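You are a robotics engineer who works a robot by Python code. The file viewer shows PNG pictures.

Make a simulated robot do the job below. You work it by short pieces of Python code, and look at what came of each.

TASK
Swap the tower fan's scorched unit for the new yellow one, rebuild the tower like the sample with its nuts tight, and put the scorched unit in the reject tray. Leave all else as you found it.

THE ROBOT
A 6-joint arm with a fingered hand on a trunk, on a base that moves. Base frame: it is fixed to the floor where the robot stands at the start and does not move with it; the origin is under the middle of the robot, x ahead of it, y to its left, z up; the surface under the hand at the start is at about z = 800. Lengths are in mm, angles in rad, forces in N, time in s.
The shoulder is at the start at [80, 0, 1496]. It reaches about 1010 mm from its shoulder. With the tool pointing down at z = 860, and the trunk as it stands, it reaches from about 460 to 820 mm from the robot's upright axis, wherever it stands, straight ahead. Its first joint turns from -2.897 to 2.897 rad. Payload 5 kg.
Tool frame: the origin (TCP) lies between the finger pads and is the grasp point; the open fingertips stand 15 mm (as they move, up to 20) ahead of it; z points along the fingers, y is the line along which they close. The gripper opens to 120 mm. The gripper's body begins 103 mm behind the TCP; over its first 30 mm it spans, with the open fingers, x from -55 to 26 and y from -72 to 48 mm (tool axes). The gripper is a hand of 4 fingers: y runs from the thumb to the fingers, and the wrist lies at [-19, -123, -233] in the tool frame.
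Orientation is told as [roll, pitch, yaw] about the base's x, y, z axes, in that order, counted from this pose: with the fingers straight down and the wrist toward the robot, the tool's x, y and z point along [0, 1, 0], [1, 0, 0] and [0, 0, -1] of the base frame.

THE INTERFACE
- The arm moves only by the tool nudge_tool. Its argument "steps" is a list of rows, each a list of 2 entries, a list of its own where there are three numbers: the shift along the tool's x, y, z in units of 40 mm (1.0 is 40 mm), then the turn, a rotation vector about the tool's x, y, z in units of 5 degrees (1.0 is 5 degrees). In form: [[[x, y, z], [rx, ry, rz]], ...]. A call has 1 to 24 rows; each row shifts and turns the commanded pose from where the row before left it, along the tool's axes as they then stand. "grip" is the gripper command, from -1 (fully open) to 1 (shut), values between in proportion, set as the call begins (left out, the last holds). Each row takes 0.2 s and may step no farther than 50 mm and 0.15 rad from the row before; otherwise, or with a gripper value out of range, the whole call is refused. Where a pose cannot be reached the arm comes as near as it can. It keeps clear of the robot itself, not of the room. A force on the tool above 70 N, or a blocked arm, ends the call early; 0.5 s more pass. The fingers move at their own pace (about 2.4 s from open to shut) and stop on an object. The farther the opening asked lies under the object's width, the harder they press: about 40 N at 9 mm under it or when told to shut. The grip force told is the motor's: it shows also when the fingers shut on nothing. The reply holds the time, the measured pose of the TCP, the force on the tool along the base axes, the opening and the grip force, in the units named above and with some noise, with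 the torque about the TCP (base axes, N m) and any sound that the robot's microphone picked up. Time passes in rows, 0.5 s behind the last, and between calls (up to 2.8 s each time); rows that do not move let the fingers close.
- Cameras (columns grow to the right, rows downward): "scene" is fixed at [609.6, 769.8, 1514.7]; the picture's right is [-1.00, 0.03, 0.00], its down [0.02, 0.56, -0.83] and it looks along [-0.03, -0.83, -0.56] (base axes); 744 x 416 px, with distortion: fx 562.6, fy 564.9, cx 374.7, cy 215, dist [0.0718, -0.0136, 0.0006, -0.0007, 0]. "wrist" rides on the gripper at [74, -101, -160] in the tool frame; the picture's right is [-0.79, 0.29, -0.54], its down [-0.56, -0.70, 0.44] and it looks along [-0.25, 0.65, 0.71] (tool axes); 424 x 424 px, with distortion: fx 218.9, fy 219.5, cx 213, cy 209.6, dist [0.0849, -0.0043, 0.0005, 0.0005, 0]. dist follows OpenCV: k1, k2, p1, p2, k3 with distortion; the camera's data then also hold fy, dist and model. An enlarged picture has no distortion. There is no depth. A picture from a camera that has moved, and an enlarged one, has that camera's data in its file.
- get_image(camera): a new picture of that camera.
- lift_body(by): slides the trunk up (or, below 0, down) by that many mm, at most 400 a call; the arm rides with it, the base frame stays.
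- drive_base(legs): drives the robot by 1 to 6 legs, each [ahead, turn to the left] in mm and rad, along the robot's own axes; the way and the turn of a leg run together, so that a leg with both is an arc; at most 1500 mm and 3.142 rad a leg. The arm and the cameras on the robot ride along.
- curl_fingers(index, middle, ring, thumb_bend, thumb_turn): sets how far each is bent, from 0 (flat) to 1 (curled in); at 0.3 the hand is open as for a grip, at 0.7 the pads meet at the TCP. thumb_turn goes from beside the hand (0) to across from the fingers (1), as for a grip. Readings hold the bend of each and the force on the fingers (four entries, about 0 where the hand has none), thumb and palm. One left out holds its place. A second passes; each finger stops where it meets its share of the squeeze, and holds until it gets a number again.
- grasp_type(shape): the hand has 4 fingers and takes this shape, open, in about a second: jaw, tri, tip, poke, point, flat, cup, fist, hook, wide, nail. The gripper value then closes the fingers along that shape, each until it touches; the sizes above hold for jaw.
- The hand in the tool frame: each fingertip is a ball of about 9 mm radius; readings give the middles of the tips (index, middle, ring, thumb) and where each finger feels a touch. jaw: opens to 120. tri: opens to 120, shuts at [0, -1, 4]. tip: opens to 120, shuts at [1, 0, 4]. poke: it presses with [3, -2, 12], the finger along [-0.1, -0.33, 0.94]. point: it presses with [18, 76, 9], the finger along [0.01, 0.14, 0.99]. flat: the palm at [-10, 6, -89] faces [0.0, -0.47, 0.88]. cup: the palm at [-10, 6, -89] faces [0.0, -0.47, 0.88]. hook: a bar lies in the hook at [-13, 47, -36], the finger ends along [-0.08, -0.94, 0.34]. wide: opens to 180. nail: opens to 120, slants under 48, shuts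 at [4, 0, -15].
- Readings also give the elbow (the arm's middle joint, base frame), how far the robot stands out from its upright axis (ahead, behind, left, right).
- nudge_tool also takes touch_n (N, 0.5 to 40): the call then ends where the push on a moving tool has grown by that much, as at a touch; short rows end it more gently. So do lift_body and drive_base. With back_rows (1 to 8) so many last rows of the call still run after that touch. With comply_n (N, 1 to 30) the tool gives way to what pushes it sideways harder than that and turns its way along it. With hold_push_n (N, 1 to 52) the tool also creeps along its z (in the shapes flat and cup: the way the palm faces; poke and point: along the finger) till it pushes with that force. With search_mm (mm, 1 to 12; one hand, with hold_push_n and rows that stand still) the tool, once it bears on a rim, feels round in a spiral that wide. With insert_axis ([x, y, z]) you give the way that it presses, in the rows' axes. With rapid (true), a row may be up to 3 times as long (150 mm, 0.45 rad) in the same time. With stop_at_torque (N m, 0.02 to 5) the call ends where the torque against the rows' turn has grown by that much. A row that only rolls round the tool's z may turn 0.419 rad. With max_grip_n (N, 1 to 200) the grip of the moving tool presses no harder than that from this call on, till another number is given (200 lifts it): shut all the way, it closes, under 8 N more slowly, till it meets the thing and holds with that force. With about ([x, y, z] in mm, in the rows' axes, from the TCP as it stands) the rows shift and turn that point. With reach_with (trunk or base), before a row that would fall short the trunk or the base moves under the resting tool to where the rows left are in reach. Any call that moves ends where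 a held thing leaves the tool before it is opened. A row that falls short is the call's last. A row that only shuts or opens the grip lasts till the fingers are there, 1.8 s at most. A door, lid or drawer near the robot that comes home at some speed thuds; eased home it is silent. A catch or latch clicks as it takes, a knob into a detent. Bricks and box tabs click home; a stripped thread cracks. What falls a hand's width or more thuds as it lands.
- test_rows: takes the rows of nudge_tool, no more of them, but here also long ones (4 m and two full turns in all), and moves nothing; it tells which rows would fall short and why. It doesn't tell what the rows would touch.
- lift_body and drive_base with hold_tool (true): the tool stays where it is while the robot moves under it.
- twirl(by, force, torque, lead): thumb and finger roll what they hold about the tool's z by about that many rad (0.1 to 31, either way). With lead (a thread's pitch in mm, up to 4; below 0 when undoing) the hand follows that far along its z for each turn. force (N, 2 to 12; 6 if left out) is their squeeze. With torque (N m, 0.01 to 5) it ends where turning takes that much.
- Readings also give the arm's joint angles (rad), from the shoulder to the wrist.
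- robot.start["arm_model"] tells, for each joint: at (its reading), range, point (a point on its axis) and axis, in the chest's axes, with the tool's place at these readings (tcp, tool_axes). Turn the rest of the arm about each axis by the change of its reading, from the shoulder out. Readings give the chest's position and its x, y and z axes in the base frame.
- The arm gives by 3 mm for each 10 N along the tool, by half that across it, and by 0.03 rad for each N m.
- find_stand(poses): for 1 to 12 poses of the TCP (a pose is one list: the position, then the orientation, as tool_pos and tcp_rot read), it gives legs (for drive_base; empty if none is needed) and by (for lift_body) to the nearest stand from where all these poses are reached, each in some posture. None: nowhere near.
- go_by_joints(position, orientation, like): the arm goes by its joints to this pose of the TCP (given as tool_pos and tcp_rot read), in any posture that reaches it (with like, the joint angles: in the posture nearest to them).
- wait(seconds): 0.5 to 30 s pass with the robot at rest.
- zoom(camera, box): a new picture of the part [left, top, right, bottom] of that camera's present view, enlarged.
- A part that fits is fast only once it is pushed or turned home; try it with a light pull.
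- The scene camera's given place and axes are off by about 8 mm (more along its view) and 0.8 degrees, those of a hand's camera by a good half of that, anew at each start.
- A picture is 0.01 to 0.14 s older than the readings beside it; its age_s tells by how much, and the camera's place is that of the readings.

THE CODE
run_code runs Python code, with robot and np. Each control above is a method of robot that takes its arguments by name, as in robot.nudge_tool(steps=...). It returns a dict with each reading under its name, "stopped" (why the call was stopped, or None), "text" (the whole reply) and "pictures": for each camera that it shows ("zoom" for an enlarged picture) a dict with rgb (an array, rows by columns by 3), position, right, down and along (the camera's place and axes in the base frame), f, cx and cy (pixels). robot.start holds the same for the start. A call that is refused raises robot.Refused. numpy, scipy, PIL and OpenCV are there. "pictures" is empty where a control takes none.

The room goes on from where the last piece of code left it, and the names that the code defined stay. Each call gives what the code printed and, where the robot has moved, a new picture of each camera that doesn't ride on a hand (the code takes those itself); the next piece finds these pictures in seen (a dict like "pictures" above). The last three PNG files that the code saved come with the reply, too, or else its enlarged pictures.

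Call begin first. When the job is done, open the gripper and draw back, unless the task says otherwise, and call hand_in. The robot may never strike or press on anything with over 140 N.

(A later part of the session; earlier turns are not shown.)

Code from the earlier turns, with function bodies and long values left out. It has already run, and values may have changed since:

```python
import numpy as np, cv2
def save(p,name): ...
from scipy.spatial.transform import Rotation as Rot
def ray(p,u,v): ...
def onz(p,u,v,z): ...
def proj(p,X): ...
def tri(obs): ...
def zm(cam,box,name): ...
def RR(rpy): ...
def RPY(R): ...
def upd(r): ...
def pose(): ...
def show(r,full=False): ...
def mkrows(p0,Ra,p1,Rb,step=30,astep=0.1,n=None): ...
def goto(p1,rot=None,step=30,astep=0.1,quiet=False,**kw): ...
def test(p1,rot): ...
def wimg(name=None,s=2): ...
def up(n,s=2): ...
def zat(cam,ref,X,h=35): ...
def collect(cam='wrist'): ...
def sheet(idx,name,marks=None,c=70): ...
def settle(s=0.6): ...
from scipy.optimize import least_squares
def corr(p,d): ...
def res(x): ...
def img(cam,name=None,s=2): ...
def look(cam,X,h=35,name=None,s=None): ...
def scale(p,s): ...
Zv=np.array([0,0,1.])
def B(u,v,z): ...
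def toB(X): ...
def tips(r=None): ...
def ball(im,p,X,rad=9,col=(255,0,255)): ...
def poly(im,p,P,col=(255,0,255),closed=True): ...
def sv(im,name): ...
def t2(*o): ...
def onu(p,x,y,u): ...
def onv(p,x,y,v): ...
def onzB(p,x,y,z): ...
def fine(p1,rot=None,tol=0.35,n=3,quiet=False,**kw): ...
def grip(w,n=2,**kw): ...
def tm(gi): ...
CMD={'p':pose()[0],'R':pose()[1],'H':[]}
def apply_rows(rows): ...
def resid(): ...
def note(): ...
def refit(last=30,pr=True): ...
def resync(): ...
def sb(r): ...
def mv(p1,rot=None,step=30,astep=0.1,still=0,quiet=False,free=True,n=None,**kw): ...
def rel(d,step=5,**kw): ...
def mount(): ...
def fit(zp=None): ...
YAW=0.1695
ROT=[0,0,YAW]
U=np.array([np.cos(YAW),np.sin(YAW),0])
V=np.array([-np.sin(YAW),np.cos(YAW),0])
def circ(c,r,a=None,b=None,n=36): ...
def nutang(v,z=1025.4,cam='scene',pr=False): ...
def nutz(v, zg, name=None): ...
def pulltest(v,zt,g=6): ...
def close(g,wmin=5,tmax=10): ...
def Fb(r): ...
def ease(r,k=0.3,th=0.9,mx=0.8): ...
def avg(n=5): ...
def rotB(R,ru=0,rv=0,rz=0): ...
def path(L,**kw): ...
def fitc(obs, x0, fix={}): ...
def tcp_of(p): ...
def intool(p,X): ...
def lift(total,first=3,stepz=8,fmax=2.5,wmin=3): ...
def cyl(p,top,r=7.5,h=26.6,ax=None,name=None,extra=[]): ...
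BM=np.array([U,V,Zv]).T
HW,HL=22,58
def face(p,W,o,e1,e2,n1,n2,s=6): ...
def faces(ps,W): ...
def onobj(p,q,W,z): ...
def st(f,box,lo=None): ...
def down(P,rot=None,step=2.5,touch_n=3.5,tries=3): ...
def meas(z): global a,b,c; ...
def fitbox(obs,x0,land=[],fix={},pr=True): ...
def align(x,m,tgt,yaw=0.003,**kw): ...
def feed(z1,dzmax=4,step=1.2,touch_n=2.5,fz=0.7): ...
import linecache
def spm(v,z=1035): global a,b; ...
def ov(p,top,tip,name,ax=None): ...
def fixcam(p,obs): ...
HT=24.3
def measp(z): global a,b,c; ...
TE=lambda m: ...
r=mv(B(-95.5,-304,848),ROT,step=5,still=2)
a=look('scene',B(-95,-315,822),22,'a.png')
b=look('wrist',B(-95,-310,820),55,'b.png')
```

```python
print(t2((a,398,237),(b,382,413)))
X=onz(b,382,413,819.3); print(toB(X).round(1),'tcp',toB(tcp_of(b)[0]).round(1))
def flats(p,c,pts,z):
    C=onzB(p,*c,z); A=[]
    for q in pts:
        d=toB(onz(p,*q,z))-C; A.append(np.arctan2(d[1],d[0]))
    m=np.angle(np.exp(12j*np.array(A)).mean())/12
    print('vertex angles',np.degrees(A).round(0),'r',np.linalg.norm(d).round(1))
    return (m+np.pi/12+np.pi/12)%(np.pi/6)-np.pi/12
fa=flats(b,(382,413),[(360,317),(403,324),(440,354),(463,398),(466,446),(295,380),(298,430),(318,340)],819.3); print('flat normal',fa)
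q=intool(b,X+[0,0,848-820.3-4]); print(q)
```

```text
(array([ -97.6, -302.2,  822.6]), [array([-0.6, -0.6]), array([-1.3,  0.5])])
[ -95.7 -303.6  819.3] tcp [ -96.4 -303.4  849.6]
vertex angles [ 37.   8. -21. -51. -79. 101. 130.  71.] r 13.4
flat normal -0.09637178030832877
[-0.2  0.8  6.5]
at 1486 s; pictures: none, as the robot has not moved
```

```python
RN=[0,0,YAW-0.096]
r=mv(B(-95,-303.3,835),RN,step=4,still=1)
r=down((-95,-303.3,823),RN,step=1.5,touch_n=3)
r=feed(819.5,dzmax=1.0,step=0.5,touch_n=2.5,fz=0.8)
r=settle(); sb(r); print(r['fingertips'],r.get('touch'))
a=look('scene',B(-97,-304,818),18,'a.png'); b=look('wrist',B(-97,-304,818),50,'b.png')
```

```text
t 1487.3 cmd [ -95.  -303.3  835. ] err [-2.1  0.2 -0.8] [0.005 0.006 0.004] F [-0.2 -0.6 -0.1] T [0.01 0.02 0.  ] w 40.8 gf 0.1 
t 1489.5 cmd [ -95.  -303.3  823. ] err [-1.7  0.5  0.3] [0.004 0.004 0.004] F [-0.4 -0.1 -0.2] T [-0.01 -0.04 -0.04] w 40.8 gf 0.0 
t 1490.6 cmd [ -95.  -303.3  822. ] err [ 0. -1.  1.] [0.004 0.004 0.004] F [-0.  -0.1 -0. ] T [-0.01  0.   -0.02] w 40.8 gf 0.1 
t 1491.6 cmd [ -95.  -303.3  821. ] err [-0.2 -0.  -0.6] [0.004 0.004 0.004] F [0.1 0.1 0.1] T [ 0.03 -0.02 -0.02] w 40.8 gf 0.1 
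t 1492.6 cmd [ -95.  -303.3  820. ] err [-0.4  0.  -0.1] [0.004 0.004 0.004] F [-0.2  0.5 -0.2] T [-0.01 -0.02 -0.02] w 40.8 gf 0.1 
t 1493.4 cmd [ -95.  -303.3  819.5] err [-0.4  0.   0.5] [0.004 0.004 0.004] F [-0.9  0.4 -0. ] T [ 0.03 -0.01  0.01] w 40.8 gf 0.1 
t 1494.0 cmd [ -95.  -303.3  819.5] err [-0.4  0.1  0.5] [0.004 0.004 0.004] F [-0.3 -0.1  0. ] T [-0.01 -0.01  0.  ] w 40.8 gf 0.0 
[[-0.1, 28.9, 5.5], [-11.7, -5.7, -55.7], [-33.0, -7.7, -66.4], [-0.2, -29.5, 2.3]] None
at 1494 s; pictures: scene, a.png, b.png
```

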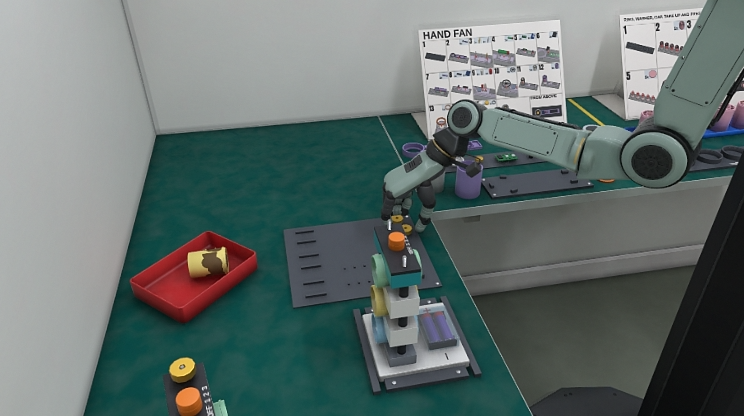

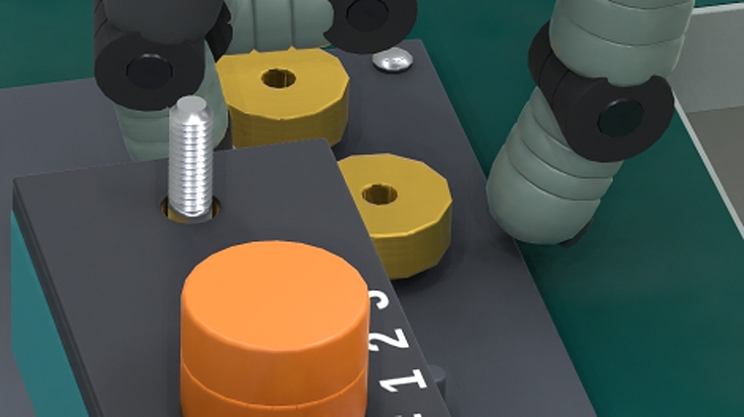

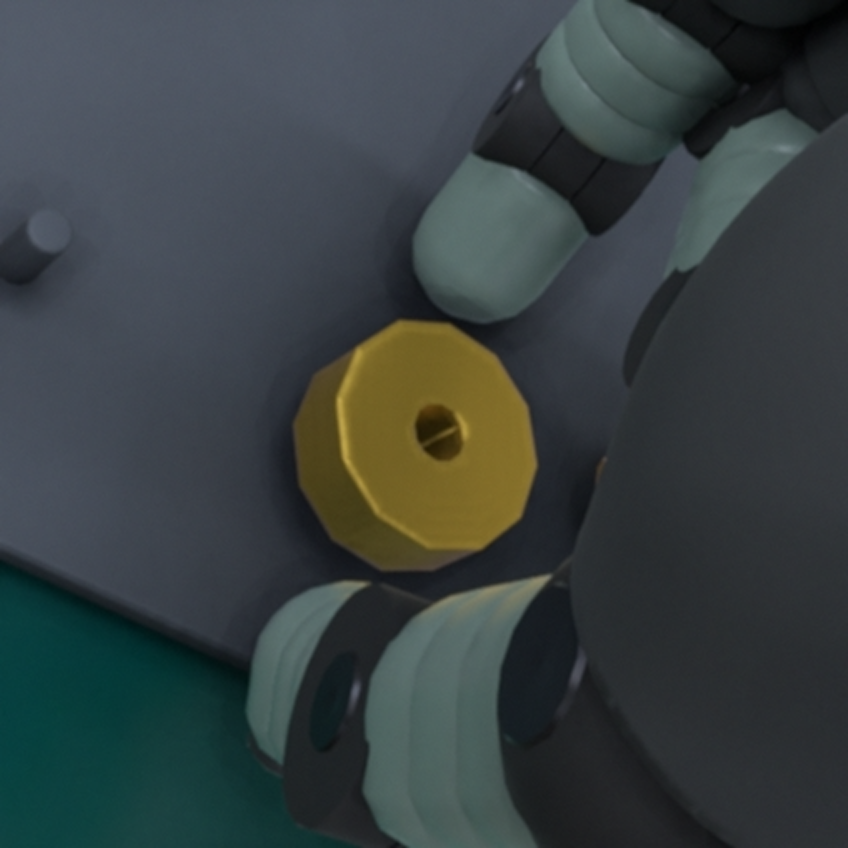

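```python
X,e=tri([(a,379,194),(b,440,433)]); print(toB(X).round(1),e,intool(b,X),toB(tcp_of(b)[0]).round(1))
for z in (819,820,821): print(z,intool(b,onz(b,440,433,z)))
t,R=tcp_of(b)
print('index',onz(b,484,264,(t+R@[0,29,5])[2]).round(1), intool(b,onz(b,478,260,(t+R@[0,29,5])[2])))
```

```text
[ -98.3 -304.5  820.9] [array([-0.5, -0.6]), array([-1.2,  0.5])] [-0.9 -0.3  0.3] [ -97.9 -303.7  821.2]
819 [-1.9  1.   2.2]
820 [-1.4  0.4  1.2]
821 [-0.9 -0.2  0.2]
index [ 534.8 -217.4  816.1] [-0.4 26.8  5. ]
at 1494 s; pictures: none, as the robot has not moved
```

```python
d=CMD['R']@np.array([-1.0,1.0,0]); d[2]=0
mv(CMD['p']+d,still=2,free=False)
r=close(5)
assert r['width']>15
r=rel([0,0,6],step=1.5,still=2,free=False)
r=mv(CMD['p']+[0,0,30],step=4,still=2)
print(r['finger forces'],r.get('touch'))
a=look('scene',CMD['p']-[0,0,5],18,'a.png'); b=look('wrist',CMD['p']-[0,0,5],40,'b.png')
```

```text
t 1494.7 cmd [ -94.1 -304.4  819.5] err [-1.1  0.4  1.3] [0.004 0.004 0.004] F [0.2 0.1 0.2] T [0.   0.02 0.  ] w 40.8 gf 0.1 
t 1497.9 cmd [ -94.1 -304.4  819.5] err [-1.1  0.5  1.3] [0.004 0.004 0.004] F [ 0.1 -0.1  0. ] T [ 0.03  0.02 -0.02] w 21.9 gf 4.5 
 ff [4.5, 0.1, 0.0, 0.0, 4.4, 0.0] tips [[1.6, 19.0, 4.9], [-11.3, -3.3, -66.8], [-33.7, -6.1, -75.8], [0.4, -20.6, 2.0]] touch [[0.7, 11.9, 5.3], None, None, [0.9, -12.8, 3.2]]
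t 1499.2 cmd [ -94.1 -304.4  825.5] err [-1.  -0.6  1.8] [0.004 0.004 0.004] F [-0.  -0.1 -0.4] T [0.03 0.01 0.01] w 21.9 gf 4.9 
t 1501.3 cmd [ -94.1 -304.4  855.5] err [-0.4  0.4 -1.2] [0.004 0.004 0.004] F [ 0.2  0.2 -0.2] T [-0.01  0.02  0.  ] w 21.3 gf 4.8 
[4.3, 0.1, 0.1, 0.0, 4.3, 0.0] [[0.9, 12.2, 5.6], None, None, [0.7, -13.2, 3.5]]
at 1501 s; pictures: scene, a.png, b.png
```

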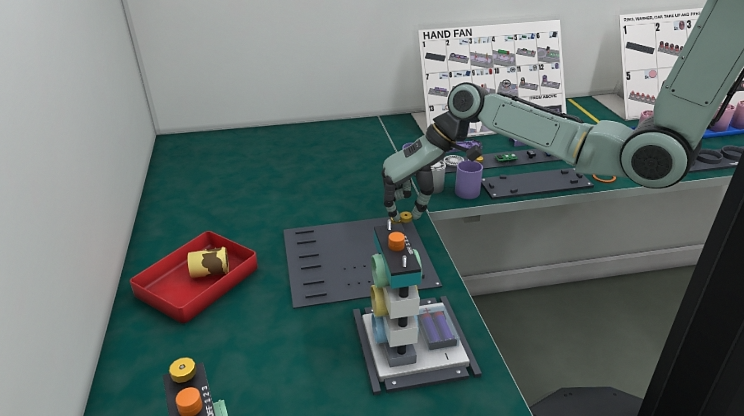

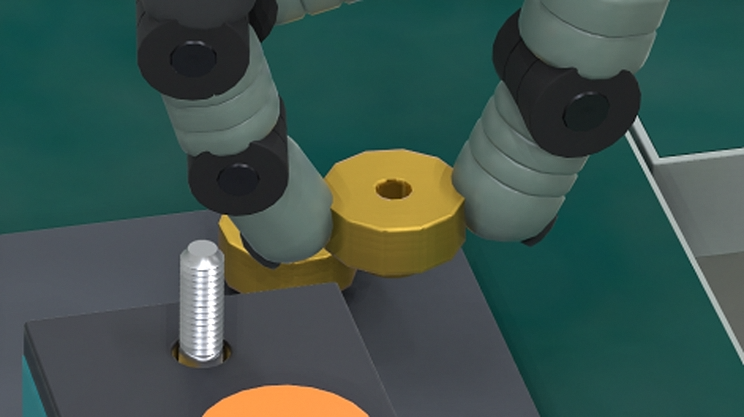

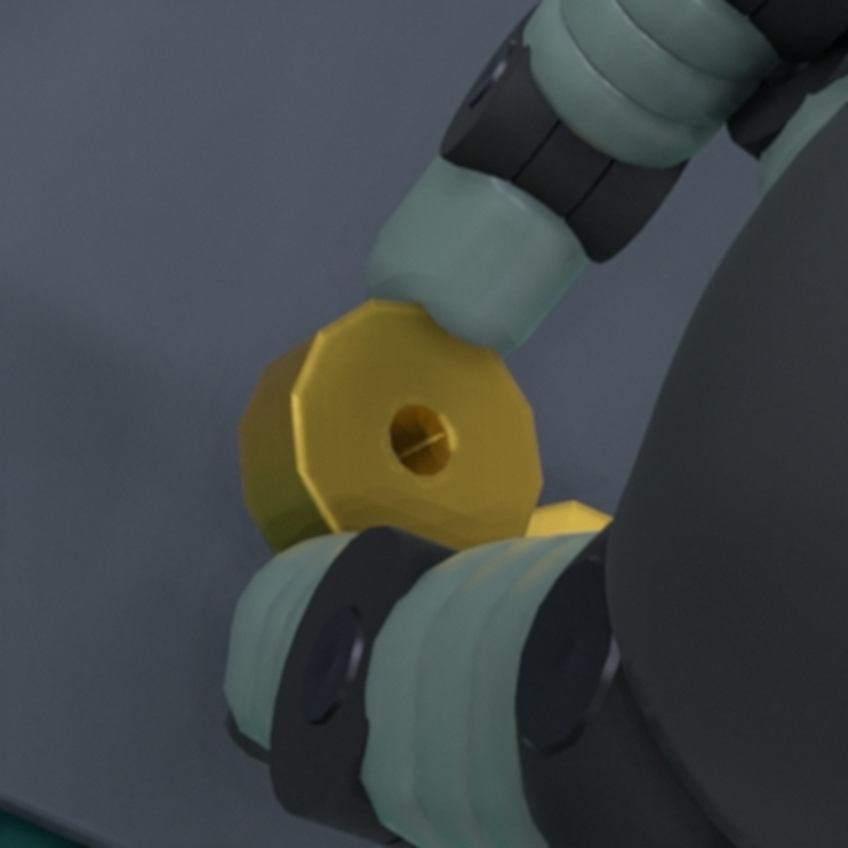

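```python
r=path([((-94,-304,920),10),((-60,-220,1070),14),((0,-70,1072),12),((3,-46,1070),6),((4,-45,1063),3),((3,-46,1056),3)],rot=ROT); refit(3)
r=mv(B(3,-46,1048),ROT,step=3,still=2,touch_n=3)
print(r['finger forces'],r.get('touch'))
def nm(v,z=1035):
    global a,b
    a=look('scene',B(0,v,z),17,'a.png'); b=look('wrist',B(0,v+5,z-5),50,'b.png')
nm(-45.8)
```

```text
t 1503.4 cmd [ -94. -304.  920.] err [ 0.1  0.5 -0.6] [ 0.     0.005 -0.001] F [ 0.3  0.4 -0.8] T [0.05 0.   0.01] w 21.3 gf 5.1 
t 1506.4 cmd [ -60. -220. 1070.] err [-0.5  1.1  0.5] [-0.001  0.003 -0.   ] F [-0.2  0.2  0. ] T [ 0.01 -0.03  0.  ] w 21.3 gf 5.1 
t 1509.6 cmd [  -0.  -70. 1072.] err [-0.1 -0.5 -1.4] [-0.001  0.007 -0.001] F [-0.9 -0.3 -0.7] T [-0.01  0.   -0.03] w 21.3 gf 5.1 
t 1510.8 cmd [   3.  -46. 1070.] err [-0.7  0.5 -0.1] [0.    0.004 0.   ] F [ 0.5 -0.3 -0.3] T [0.04 0.   0.04] w 21.3 gf 5.1 
t 1511.8 cmd [   4.  -45. 1063.] err [-1.4  0.5 -1.5] [0.    0.004 0.   ] F [-0.3  0.6 -0.3] T [ 0.03 -0.05  0.02] w 21.3 gf 5.2 
t 1512.8 cmd [   3.  -46. 1056.] err [-0.2 -0.3 -2.5] [0.    0.004 0.   ] F [-0.4  0.5 -0.6] T [-0.02 -0.02 -0.03] w 21.3 gf 5.1 
refit 3 [-0.7889  0.1204 -1.3667  0.0003  0.0041  0.0005] rms [0.5505 0.3017 0.9842 0.     0.     0.    ]
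t 1514.0 cmd [   3.  -46. 1048.] err [1.4 0.6 0.2] [ 0.001 -0.004 -0.   ] F [-0.1 -0.3 -0.9] T [-0.02 -0.02  0.01] w 21.3 gf 4.6 
[4.3, 0.0, 0.0, 0.0, 4.3, 0.0] [[1.6, 12.4, 4.8], None, None, [1.0, -13.4, 2.9]]
at 1514 s; pictures: scene, a.png, b.png
```

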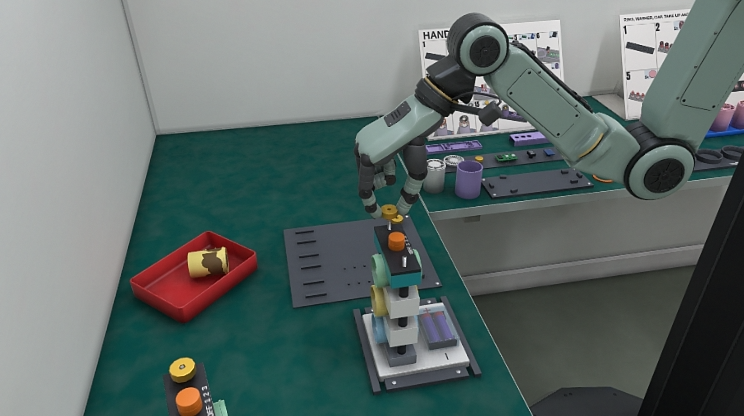

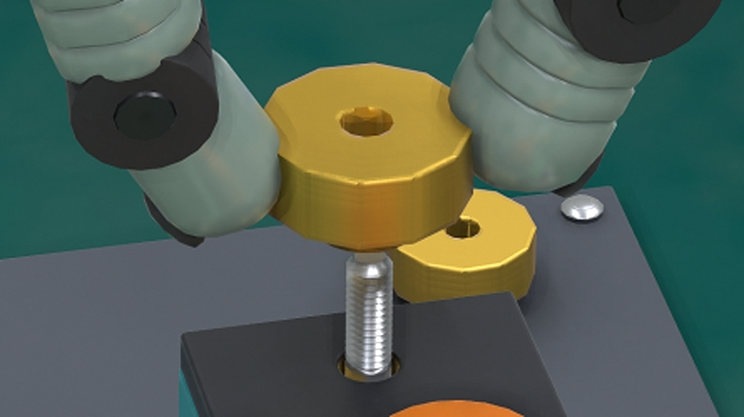

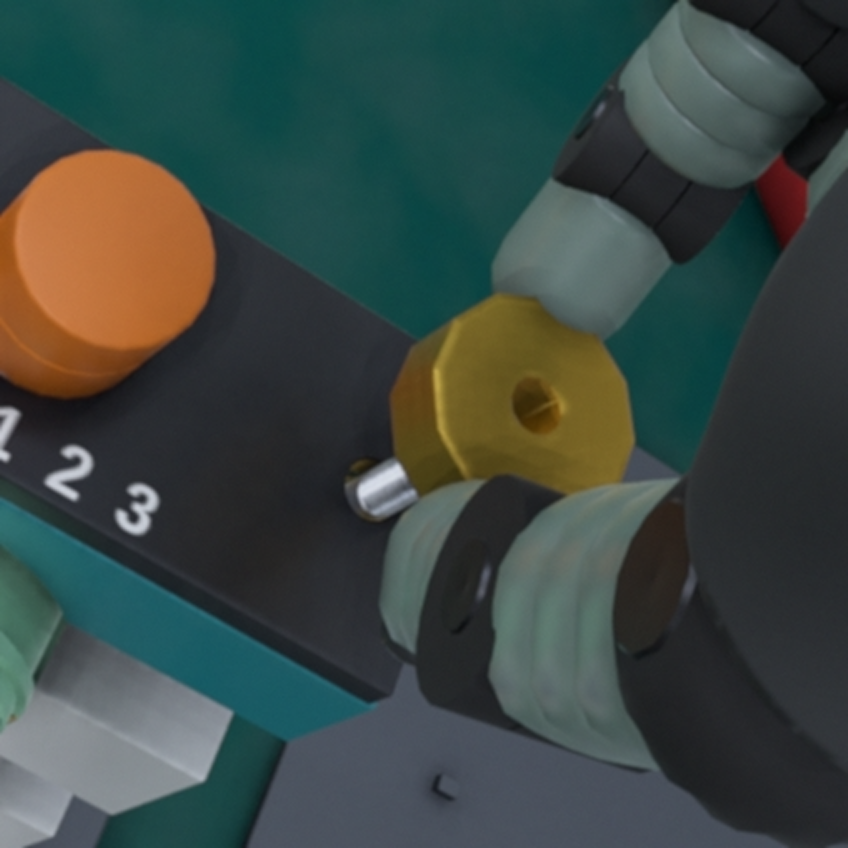

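```python
def fitnut(obs,x0,R0=13.45):
    def pts(x,dz=0,r=R0):
        Rm=BM@Rot.from_rotvec([x[3],x[4],0]).as_matrix()
        return [B(*x[:3])+Rm@np.array([r*np.cos(x[5]+k*np.pi/6),r*np.sin(x[5]+k*np.pi/6),dz]) for k in range(12)]
    def f(x):
        out=[]
        for p,c_,vs,bs in obs:
            if c_ is not None: out+=list(proj(p,B(*x[:3]))-c_)
            for L,dz in((vs,0),(bs,-10)):
                Q=np.array([proj(p,X) for X in pts(x,dz)])
                for q in L: out+=list(Q[np.linalg.norm(Q-q,axis=1).argmin()]-q)
        return np.array(out)
    best=min([least_squares(f,np.r_[x0,0,0,a0],x_scale=[1,1,1,.05,.05,.05]) for a0 in(0,0.13,0.26,0.39)],key=lambda s:s.cost); x=best.x
    ax=BM@Rot.from_rotvec([x[3],x[4],0]).as_matrix()@[0,0,1.]
    print('nut',x[:3].round(2),'tilt',x[3:5].round(3),'ang',round(x[5],3),'rms',best.fun.std().round(1),'bottom',toB(B(*x[:3])-14.7*ax).round(2))
    def draw(p,name):
        im=p['rgb'].copy(); poly(im,p,pts(x)); poly(im,p,pts(x,-10),(0,255,255)); sv(im,name)
    return x,draw
b2=fixcam(b,[(B(0.1,-45.6,1010.8),(373,490)),(B(0.0,0.4,1029.3),(115,249))])
x,dr=fitnut([(a,(366,121),[(304,173),(356,185),(413,179),(456,157),(472,127),(377,63),(318,68),(279,89)],[]),(b2,(539,405),[(497,294),(453,324),(436,370),(440,427),(626,381),(635,440)],[(412,347),(390,397)])],[0,-46,1048])
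dr(a,'a.png'); dr(b2,'b.png')
print('rod',onv(a,369.5,300,-45.7))
```

```text
camfix [ 0.8  -0.85 -0.09] [-1.6  1.3  1.5 -1.2  0.5 -0.6 -0.1]
nut [   0.72  -46.58 1047.64] tilt [-0.02   0.017] ang 0.222 rms 1.6 bottom [   0.46  -46.88 1032.94]
rod [   0.1  -45.7 1021.2]
at 1514 s; pictures: a.png, b.png
```

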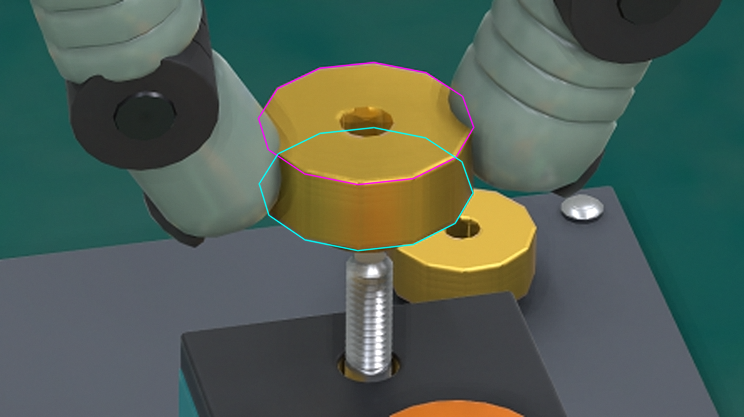

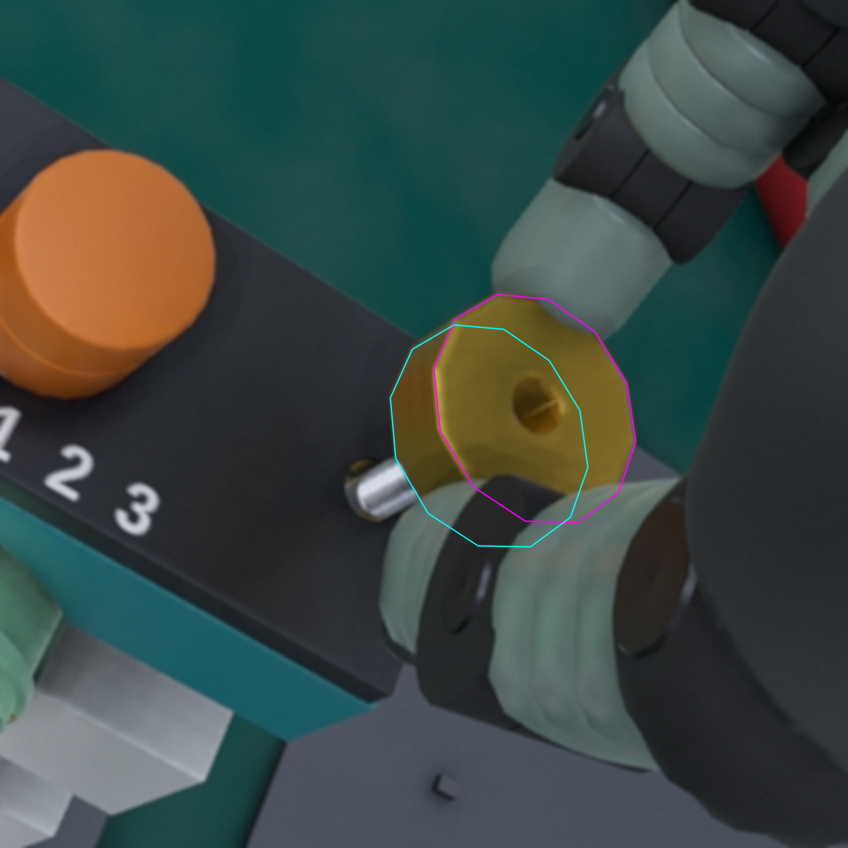

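```python
r=mv(CMD['p']-0.5*U+1.1*V-2*Zv,rotB(CMD['R'],ru=0.012,rv=-0.01),step=1,still=3,free=False)
r=feed(1036,dzmax=1.7,step=0.6,touch_n=2.0,fz=0.6)
print(r['finger forces'],r.get('touch'))
nm(-45.8,1030)
```

```text
t 1515.3 cmd [   2.5  -44.9 1046. ] err [ 0.7 -0.1  0.2] [ 0.    -0.001 -0.   ] F [-0.1  0.  -0.4] T [ 0.02 -0.02 -0.01] w 21.3 gf 5.6 
t 1516.5 cmd [   2.5  -44.9 1044.3] err [-0.8  0.5 -0.3] [ 0.    -0.001  0.001] F [-0.2  0.1 -0.1] T [-0.01  0.05  0.01] w 21.3 gf 5.1 
t 1517.7 cmd [   2.5  -44.9 1042.6] err [0.5 0.8 0.2] [ 0.    -0.001  0.001] F [-0.3  0.4  0.6] T [ 0.03 -0.02 -0.01] w 20.6 gf 5.2 
t 1518.9 cmd [   2.5  -44.9 1040.9] err [0.8 0.8 1.6] [ 0.    -0.002  0.001] F [0.3 0.9 1.9] T [ 0.01 -0.02  0.01] w 21.8 gf 4.8 
HALT
[5.0, 0.1, 0.1, 0.1, 4.8, 0.1] [[1.6, 11.6, 4.7], None, None, [1.8, -12.8, 2.9]]
at 1519 s; pictures: scene, a.png, b.png
```

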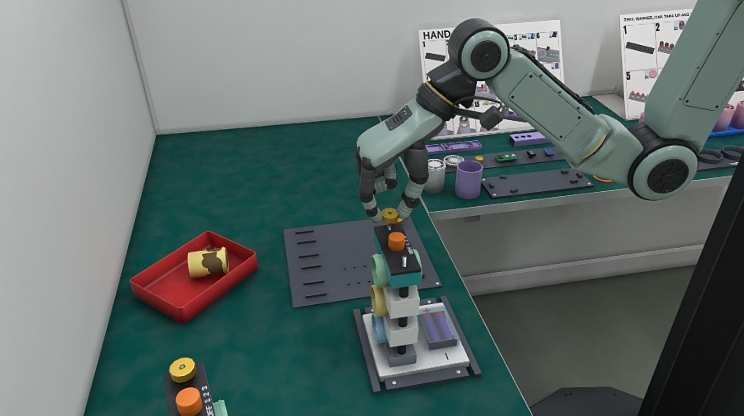

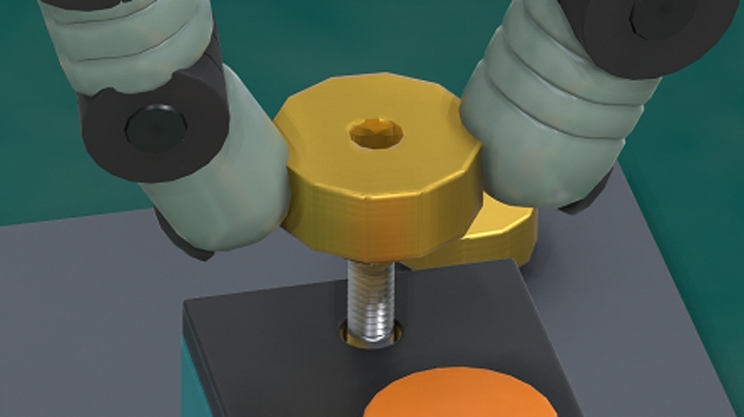

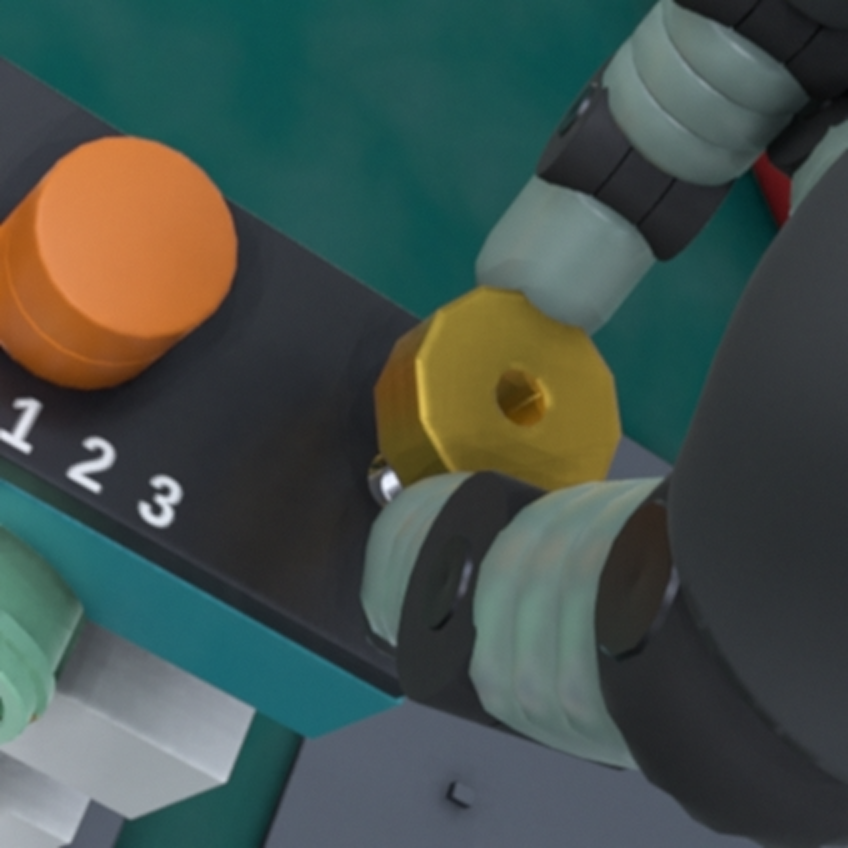

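```python
b2=fixcam(b,[(B(0.0,0.4,1029.3),(137,237)),(B(-22,-57.5,1011),(409,680))])
x,dr=fitnut([(a,(376,133),[(315,186),(366,197),(422,190),(464,169),(481,140),(388,72),(329,78),(290,100)],[(365,262),(312,249),(420,256),(463,236)]),(b2,(522,397),[(481,286),(439,313),(419,359),(424,416),(613,374),(622,434)],[(392,345),(375,392)])],[0,-46,1042])
dr(a,'a.png'); dr(b2,'b.png')
print('rod',onv(a,371,300,-45.7))
```

```text
camfix [-2.22 -0.23  4.41] [ 0.7 -2.  -0.6  2.1 -1.5 -0.2  2.9]
nut [   0.2   -45.09 1042.21] tilt [-0.033  0.022] ang 0.204 rms 2.7 bottom [  -0.12  -45.57 1027.52]
rod [   0.   -45.7 1016. ]
at 1519 s; pictures: a.png, b.png
```

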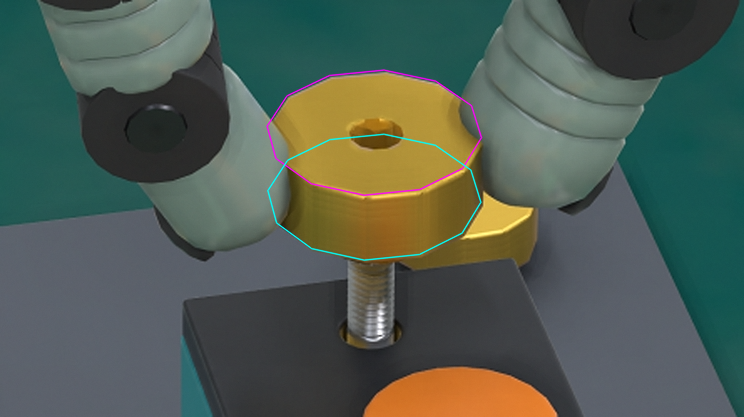

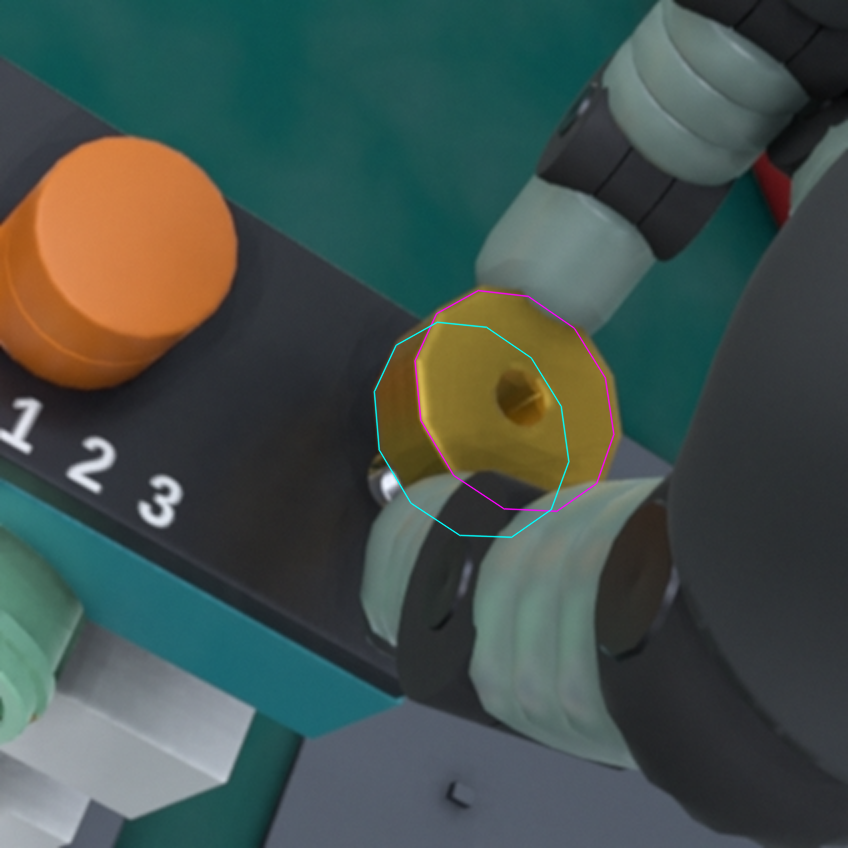

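```python
r=rel([0,0,2.5],step=1.2,still=2,free=False)
r=mv(CMD['p']+0.2*U-0.5*V,rotB(CMD['R'],ru=0.015),step=1,still=3,free=False)
nm(-45.8,1030)
```

```text
t 1520.0 cmd [   2.5  -44.9 1043.4] err [ 1.3 -0.1  0.1] [ 0.    -0.001  0.001] F [-0.3  0.3 -0.5] T [ 0.01 -0.    0.02] w 21.8 gf 5.4 
t 1520.9 cmd [   2.7  -45.4 1043.4] err [ 1.7  0.9 -0.3] [-0.    -0.004 -0.   ] F [-0.2  0.1 -0.2] T [-0.   -0.01  0.02] w 21.8 gf 4.8
at 1521 s; pictures: scene, a.png, b.png
```

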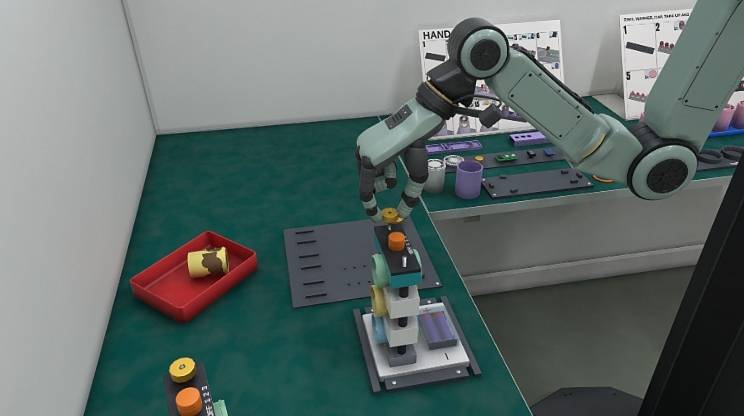

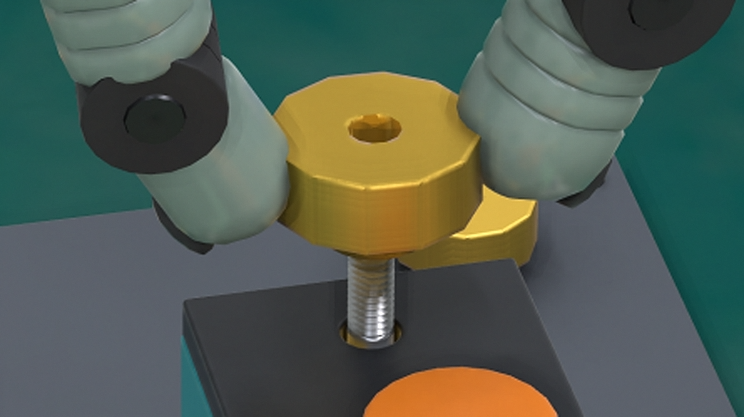

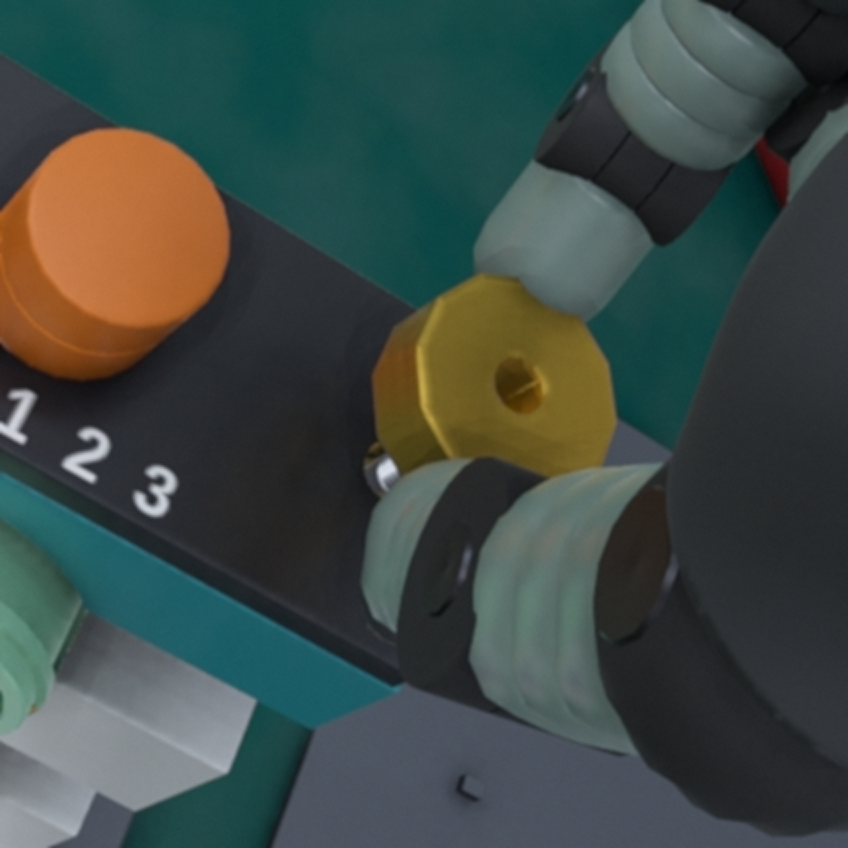

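```python
b2=fixcam(b,[(B(0.0,0.4,1029.3),(129,227)),(TE((-HW,-HL,-HT)),(316,729)),(TE((-HW,-HL,0)),(396,689))])
x,dr=fitnut([(a,(374.5,128),[(314,179),(366,190),(421,184),(463,163),(480,134),(388,72),(327,77),(288,97)],[(365,257),(312,245),(420,251),(462,231)]),(b2,(519,384),[(479,273),(437,300),(417,346),(422,403),(609,361),(617,420)],[(392,331),(372,377)])],[0,-46,1042])
r=feed(1036,dzmax=1.2,step=0.6,touch_n=2.0,fz=0.6)
print(r['finger forces'],r.get('touch'))
nm(-45.8,1030)
```

```text
camfix [-0.65 -1.75  0.38] [ 3.  -1.  -4.7 -0.2  1.2  1.4 -0.4 -1.2  0.3]
nut [   0.28  -44.57 1042.9 ] tilt [-0.    0.02] ang 0.211 rms 1.5 bottom [  -0.01  -44.58 1028.2 ]
t 1522.1 cmd [   2.7  -45.4 1042.2] err [1.4 1.9 0.2] [-0.    -0.004 -0.   ] F [0.3 0.7 1. ] T [-0.03 -0.    0.  ] w 21.8 gf 5.0 
HALT
[4.8, 0.0, 0.0, 0.0, 4.8, 0.0] [[1.2, 11.5, 4.7], None, None, [0.6, -12.6, 2.8]]
at 1522 s; pictures: scene, a.png, b.png
```

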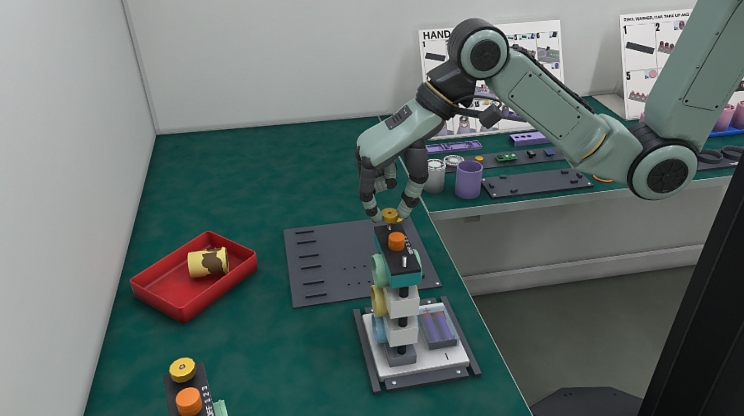

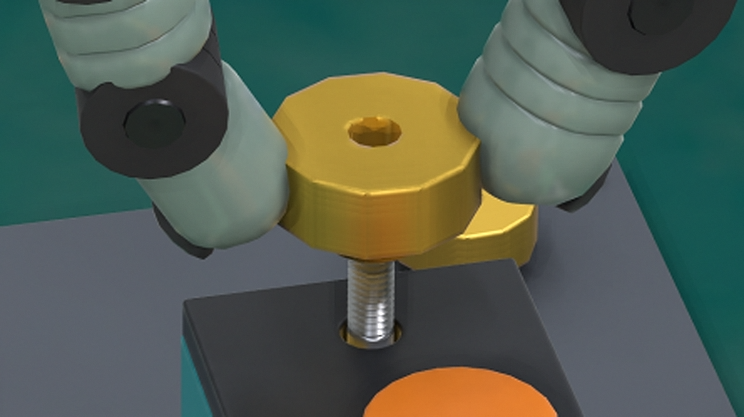

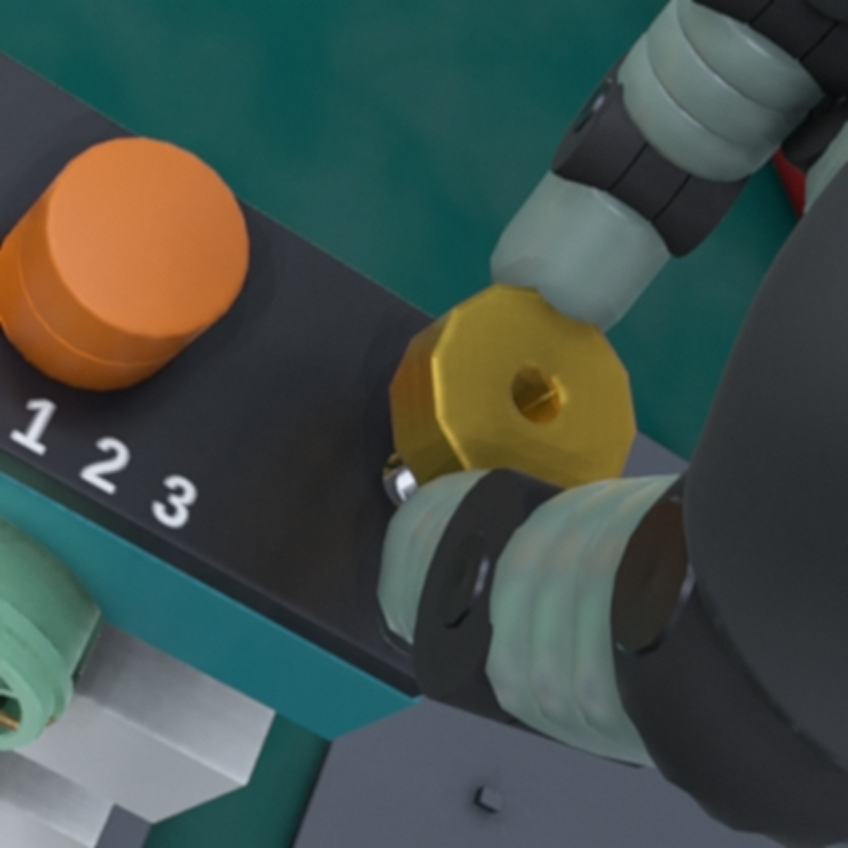

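```python
r=rel([0,0,2.0],step=1.0,still=2,free=False)
r=rel([0,-1.1,0],step=0.6,still=3,free=False)
r=feed(1036,dzmax=1.2,step=0.6,touch_n=2.0,fz=0.6)
print(r['finger forces'],r.get('touch'))
nm(-45.8,1030)
```

```text
t 1523.0 cmd [   2.7  -45.4 1044.2] err [2.6 0.6 0.2] [-0.    -0.004 -0.   ] F [-0.4  0.1 -0.8] T [ 0.02  0.01 -0.02] w 21.8 gf 4.7 
t 1524.1 cmd [   2.7  -46.5 1044.2] err [0.6 1.5 0. ] [-0.    -0.004 -0.   ] F [ 0.3 -0.3 -0.2] T [ 0.06 -0.    0.03] w 21.8 gf 5.5 
t 1525.3 cmd [   2.7  -46.5 1043. ] err [0.8 1.4 0.9] [-0.    -0.004 -0.   ] F [-0.3 -0.  -0. ] T [-0.02  0.    0.01] w 21.7 gf 4.7 
t 1526.5 cmd [   2.7  -46.5 1041.8] err [ 1.2 -0.3  0.5] [-0.    -0.004 -0.   ] F [-0.7  0.1 -0.4] T [-0.01  0.02 -0.02] w 21.4 gf 5.1 
t 1527.8 cmd [   2.7  -46.5 1040.6] err [ 1.1 -0.1 -0.8] [-0.    -0.004 -0.   ] F [-0.1  0.2 -0.5] T [-0.01  0.02 -0.03] w 20.8 gf 4.9 
t 1529.0 cmd [   2.7  -46.5 1039.4] err [ 1.1 -0.6 -0.8] [-0.    -0.004 -0.   ] F [-0.7 -0.1 -0.4] T [0.02 0.02 0.  ] w 20.8 gf 4.9 
t 1530.2 cmd [   2.7  -46.5 1038.2] err [ 1.2 -0.5 -0.6] [-0.    -0.004 -0.   ] F [-0.2  0.2 -0.6] T [-0.02  0.    0.03] w 22.0 gf 5.1 
t 1531.5 cmd [   2.7  -46.5 1037. ] err [0.6 0.9 0.1] [-0.    -0.004 -0.   ] F [-0.3 -0.2 -0.6] T [-0.02  0.01  0.  ] w 22.0 gf 5.2 
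t 1532.5 cmd [   2.7  -46.5 1036. ] err [ 1.  -0.4 -1. ] [-0.    -0.004 -0.   ] F [-0.3  0.3 -0.5] T [ 0.    0.   -0.04] w 21.2 gf 5.2 
[4.3, 0.0, 0.0, 0.0, 4.4, 0.0] [[1.4, 12.1, 5.6], None, None, [1.6, -12.6, 3.1]]
at 1533 s; pictures: scene, a.png, b.png
```

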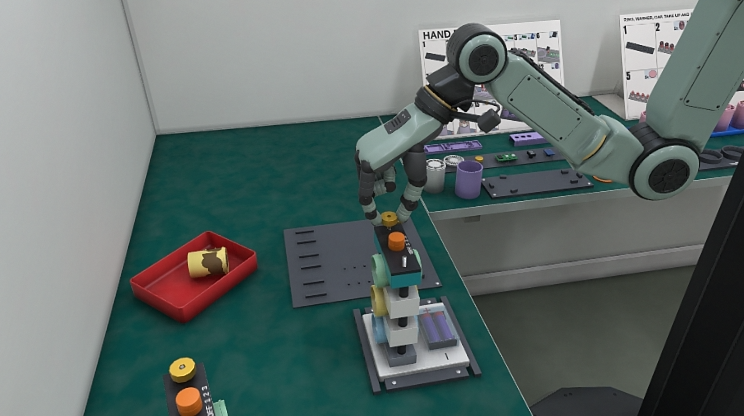

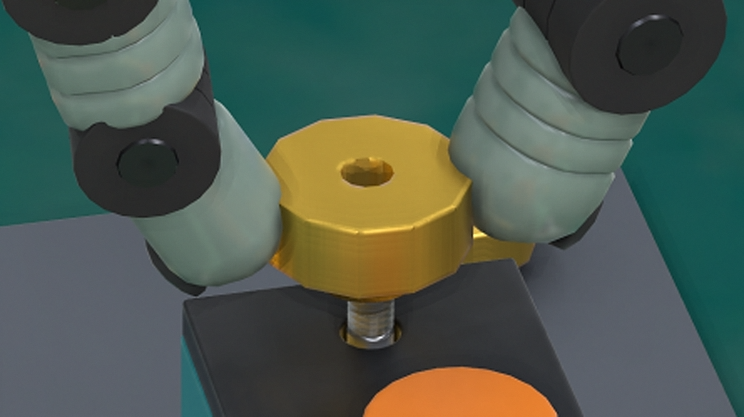

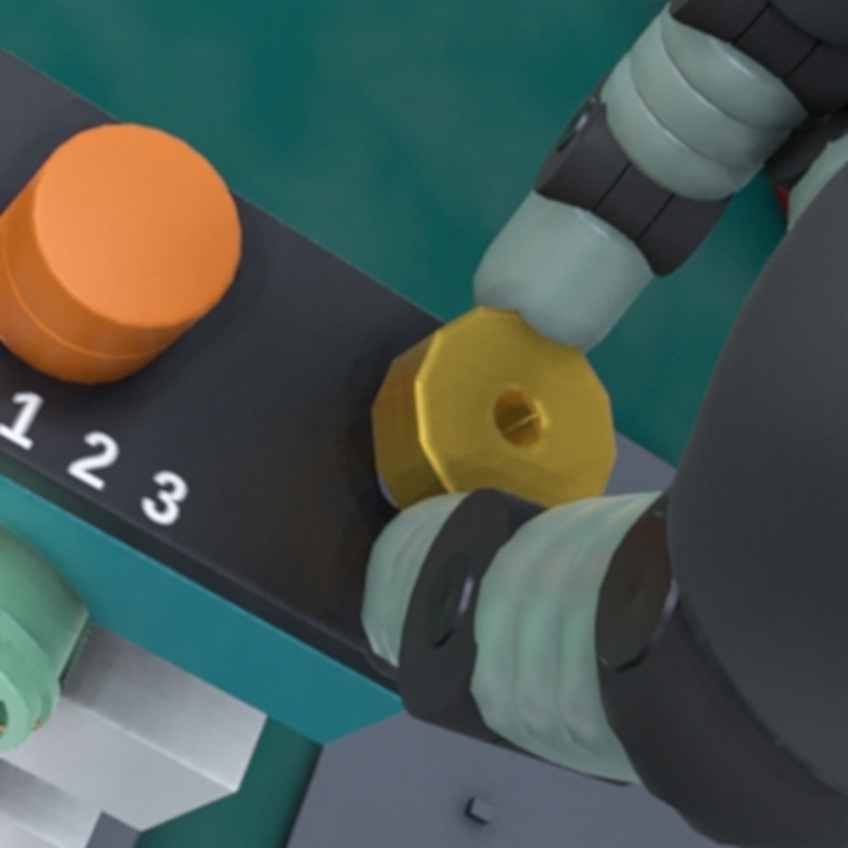

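```python
r=rel([-0.4,0,-1.5],step=0.8,still=2,free=False)
r=feed(1027.5,dzmax=1.2,step=0.6,touch_n=2.0,fz=0.6)
print(r['finger forces'],r.get('touch'))
print(nutz(-45.8,1029.5,'c.png'))
nm(-45.8,1026)
```

```text
t 1533.7 cmd [   2.3  -46.5 1034.5] err [ 1.   0.2 -0.3] [-0.    -0.004 -0.   ] F [-0.2 -0.2 -0.6] T [-0.02  0.   -0.01] w 21.2 gf 4.5 
t 1534.9 cmd [   2.3  -46.5 1033.3] err [1.  0.2 0.7] [-0.    -0.004 -0.   ] F [-0.1  0.2 -0.2] T [ 0.   -0.05  0.  ] w 21.2 gf 5.2 
t 1536.1 cmd [   2.3  -46.5 1032.1] err [0.9 0.2 1.8] [-0.    -0.004 -0.   ] F [ 0.3 -0.1 -0.4] T [0.05 0.02 0.  ] w 21.2 gf 5.0 
t 1537.3 cmd [   2.3  -46.5 1030.9] err [1.3 0.4 0. ] [-0.    -0.004 -0.   ] F [ 0.2  0.1 -0.6] T [0.03 0.02 0.02] w 21.2 gf 4.8 
t 1538.7 cmd [   2.3  -46.5 1030.5] err [-0.5  0.4  0. ] [-0.    -0.004 -0.   ] F [ 0.3 -1.1 -0.5] T [-0.01 -0.02  0.01] w 21.3 gf 5.0 STOP stopped in row 4: the force on the tool changed by as much as was asked; the commanded pose now lies on the row's line, as far along as the tool got
HALT
[4.2, 0.0, 0.0, 0.0, 4.2, 0.0] [[1.1, 11.1, 5.1], None, None, [1.7, -13.2, 2.8]]
(np.float64(1029.48), np.float64(1020.13))
at 1539 s; pictures: scene, c.png, a.png, b.png
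```

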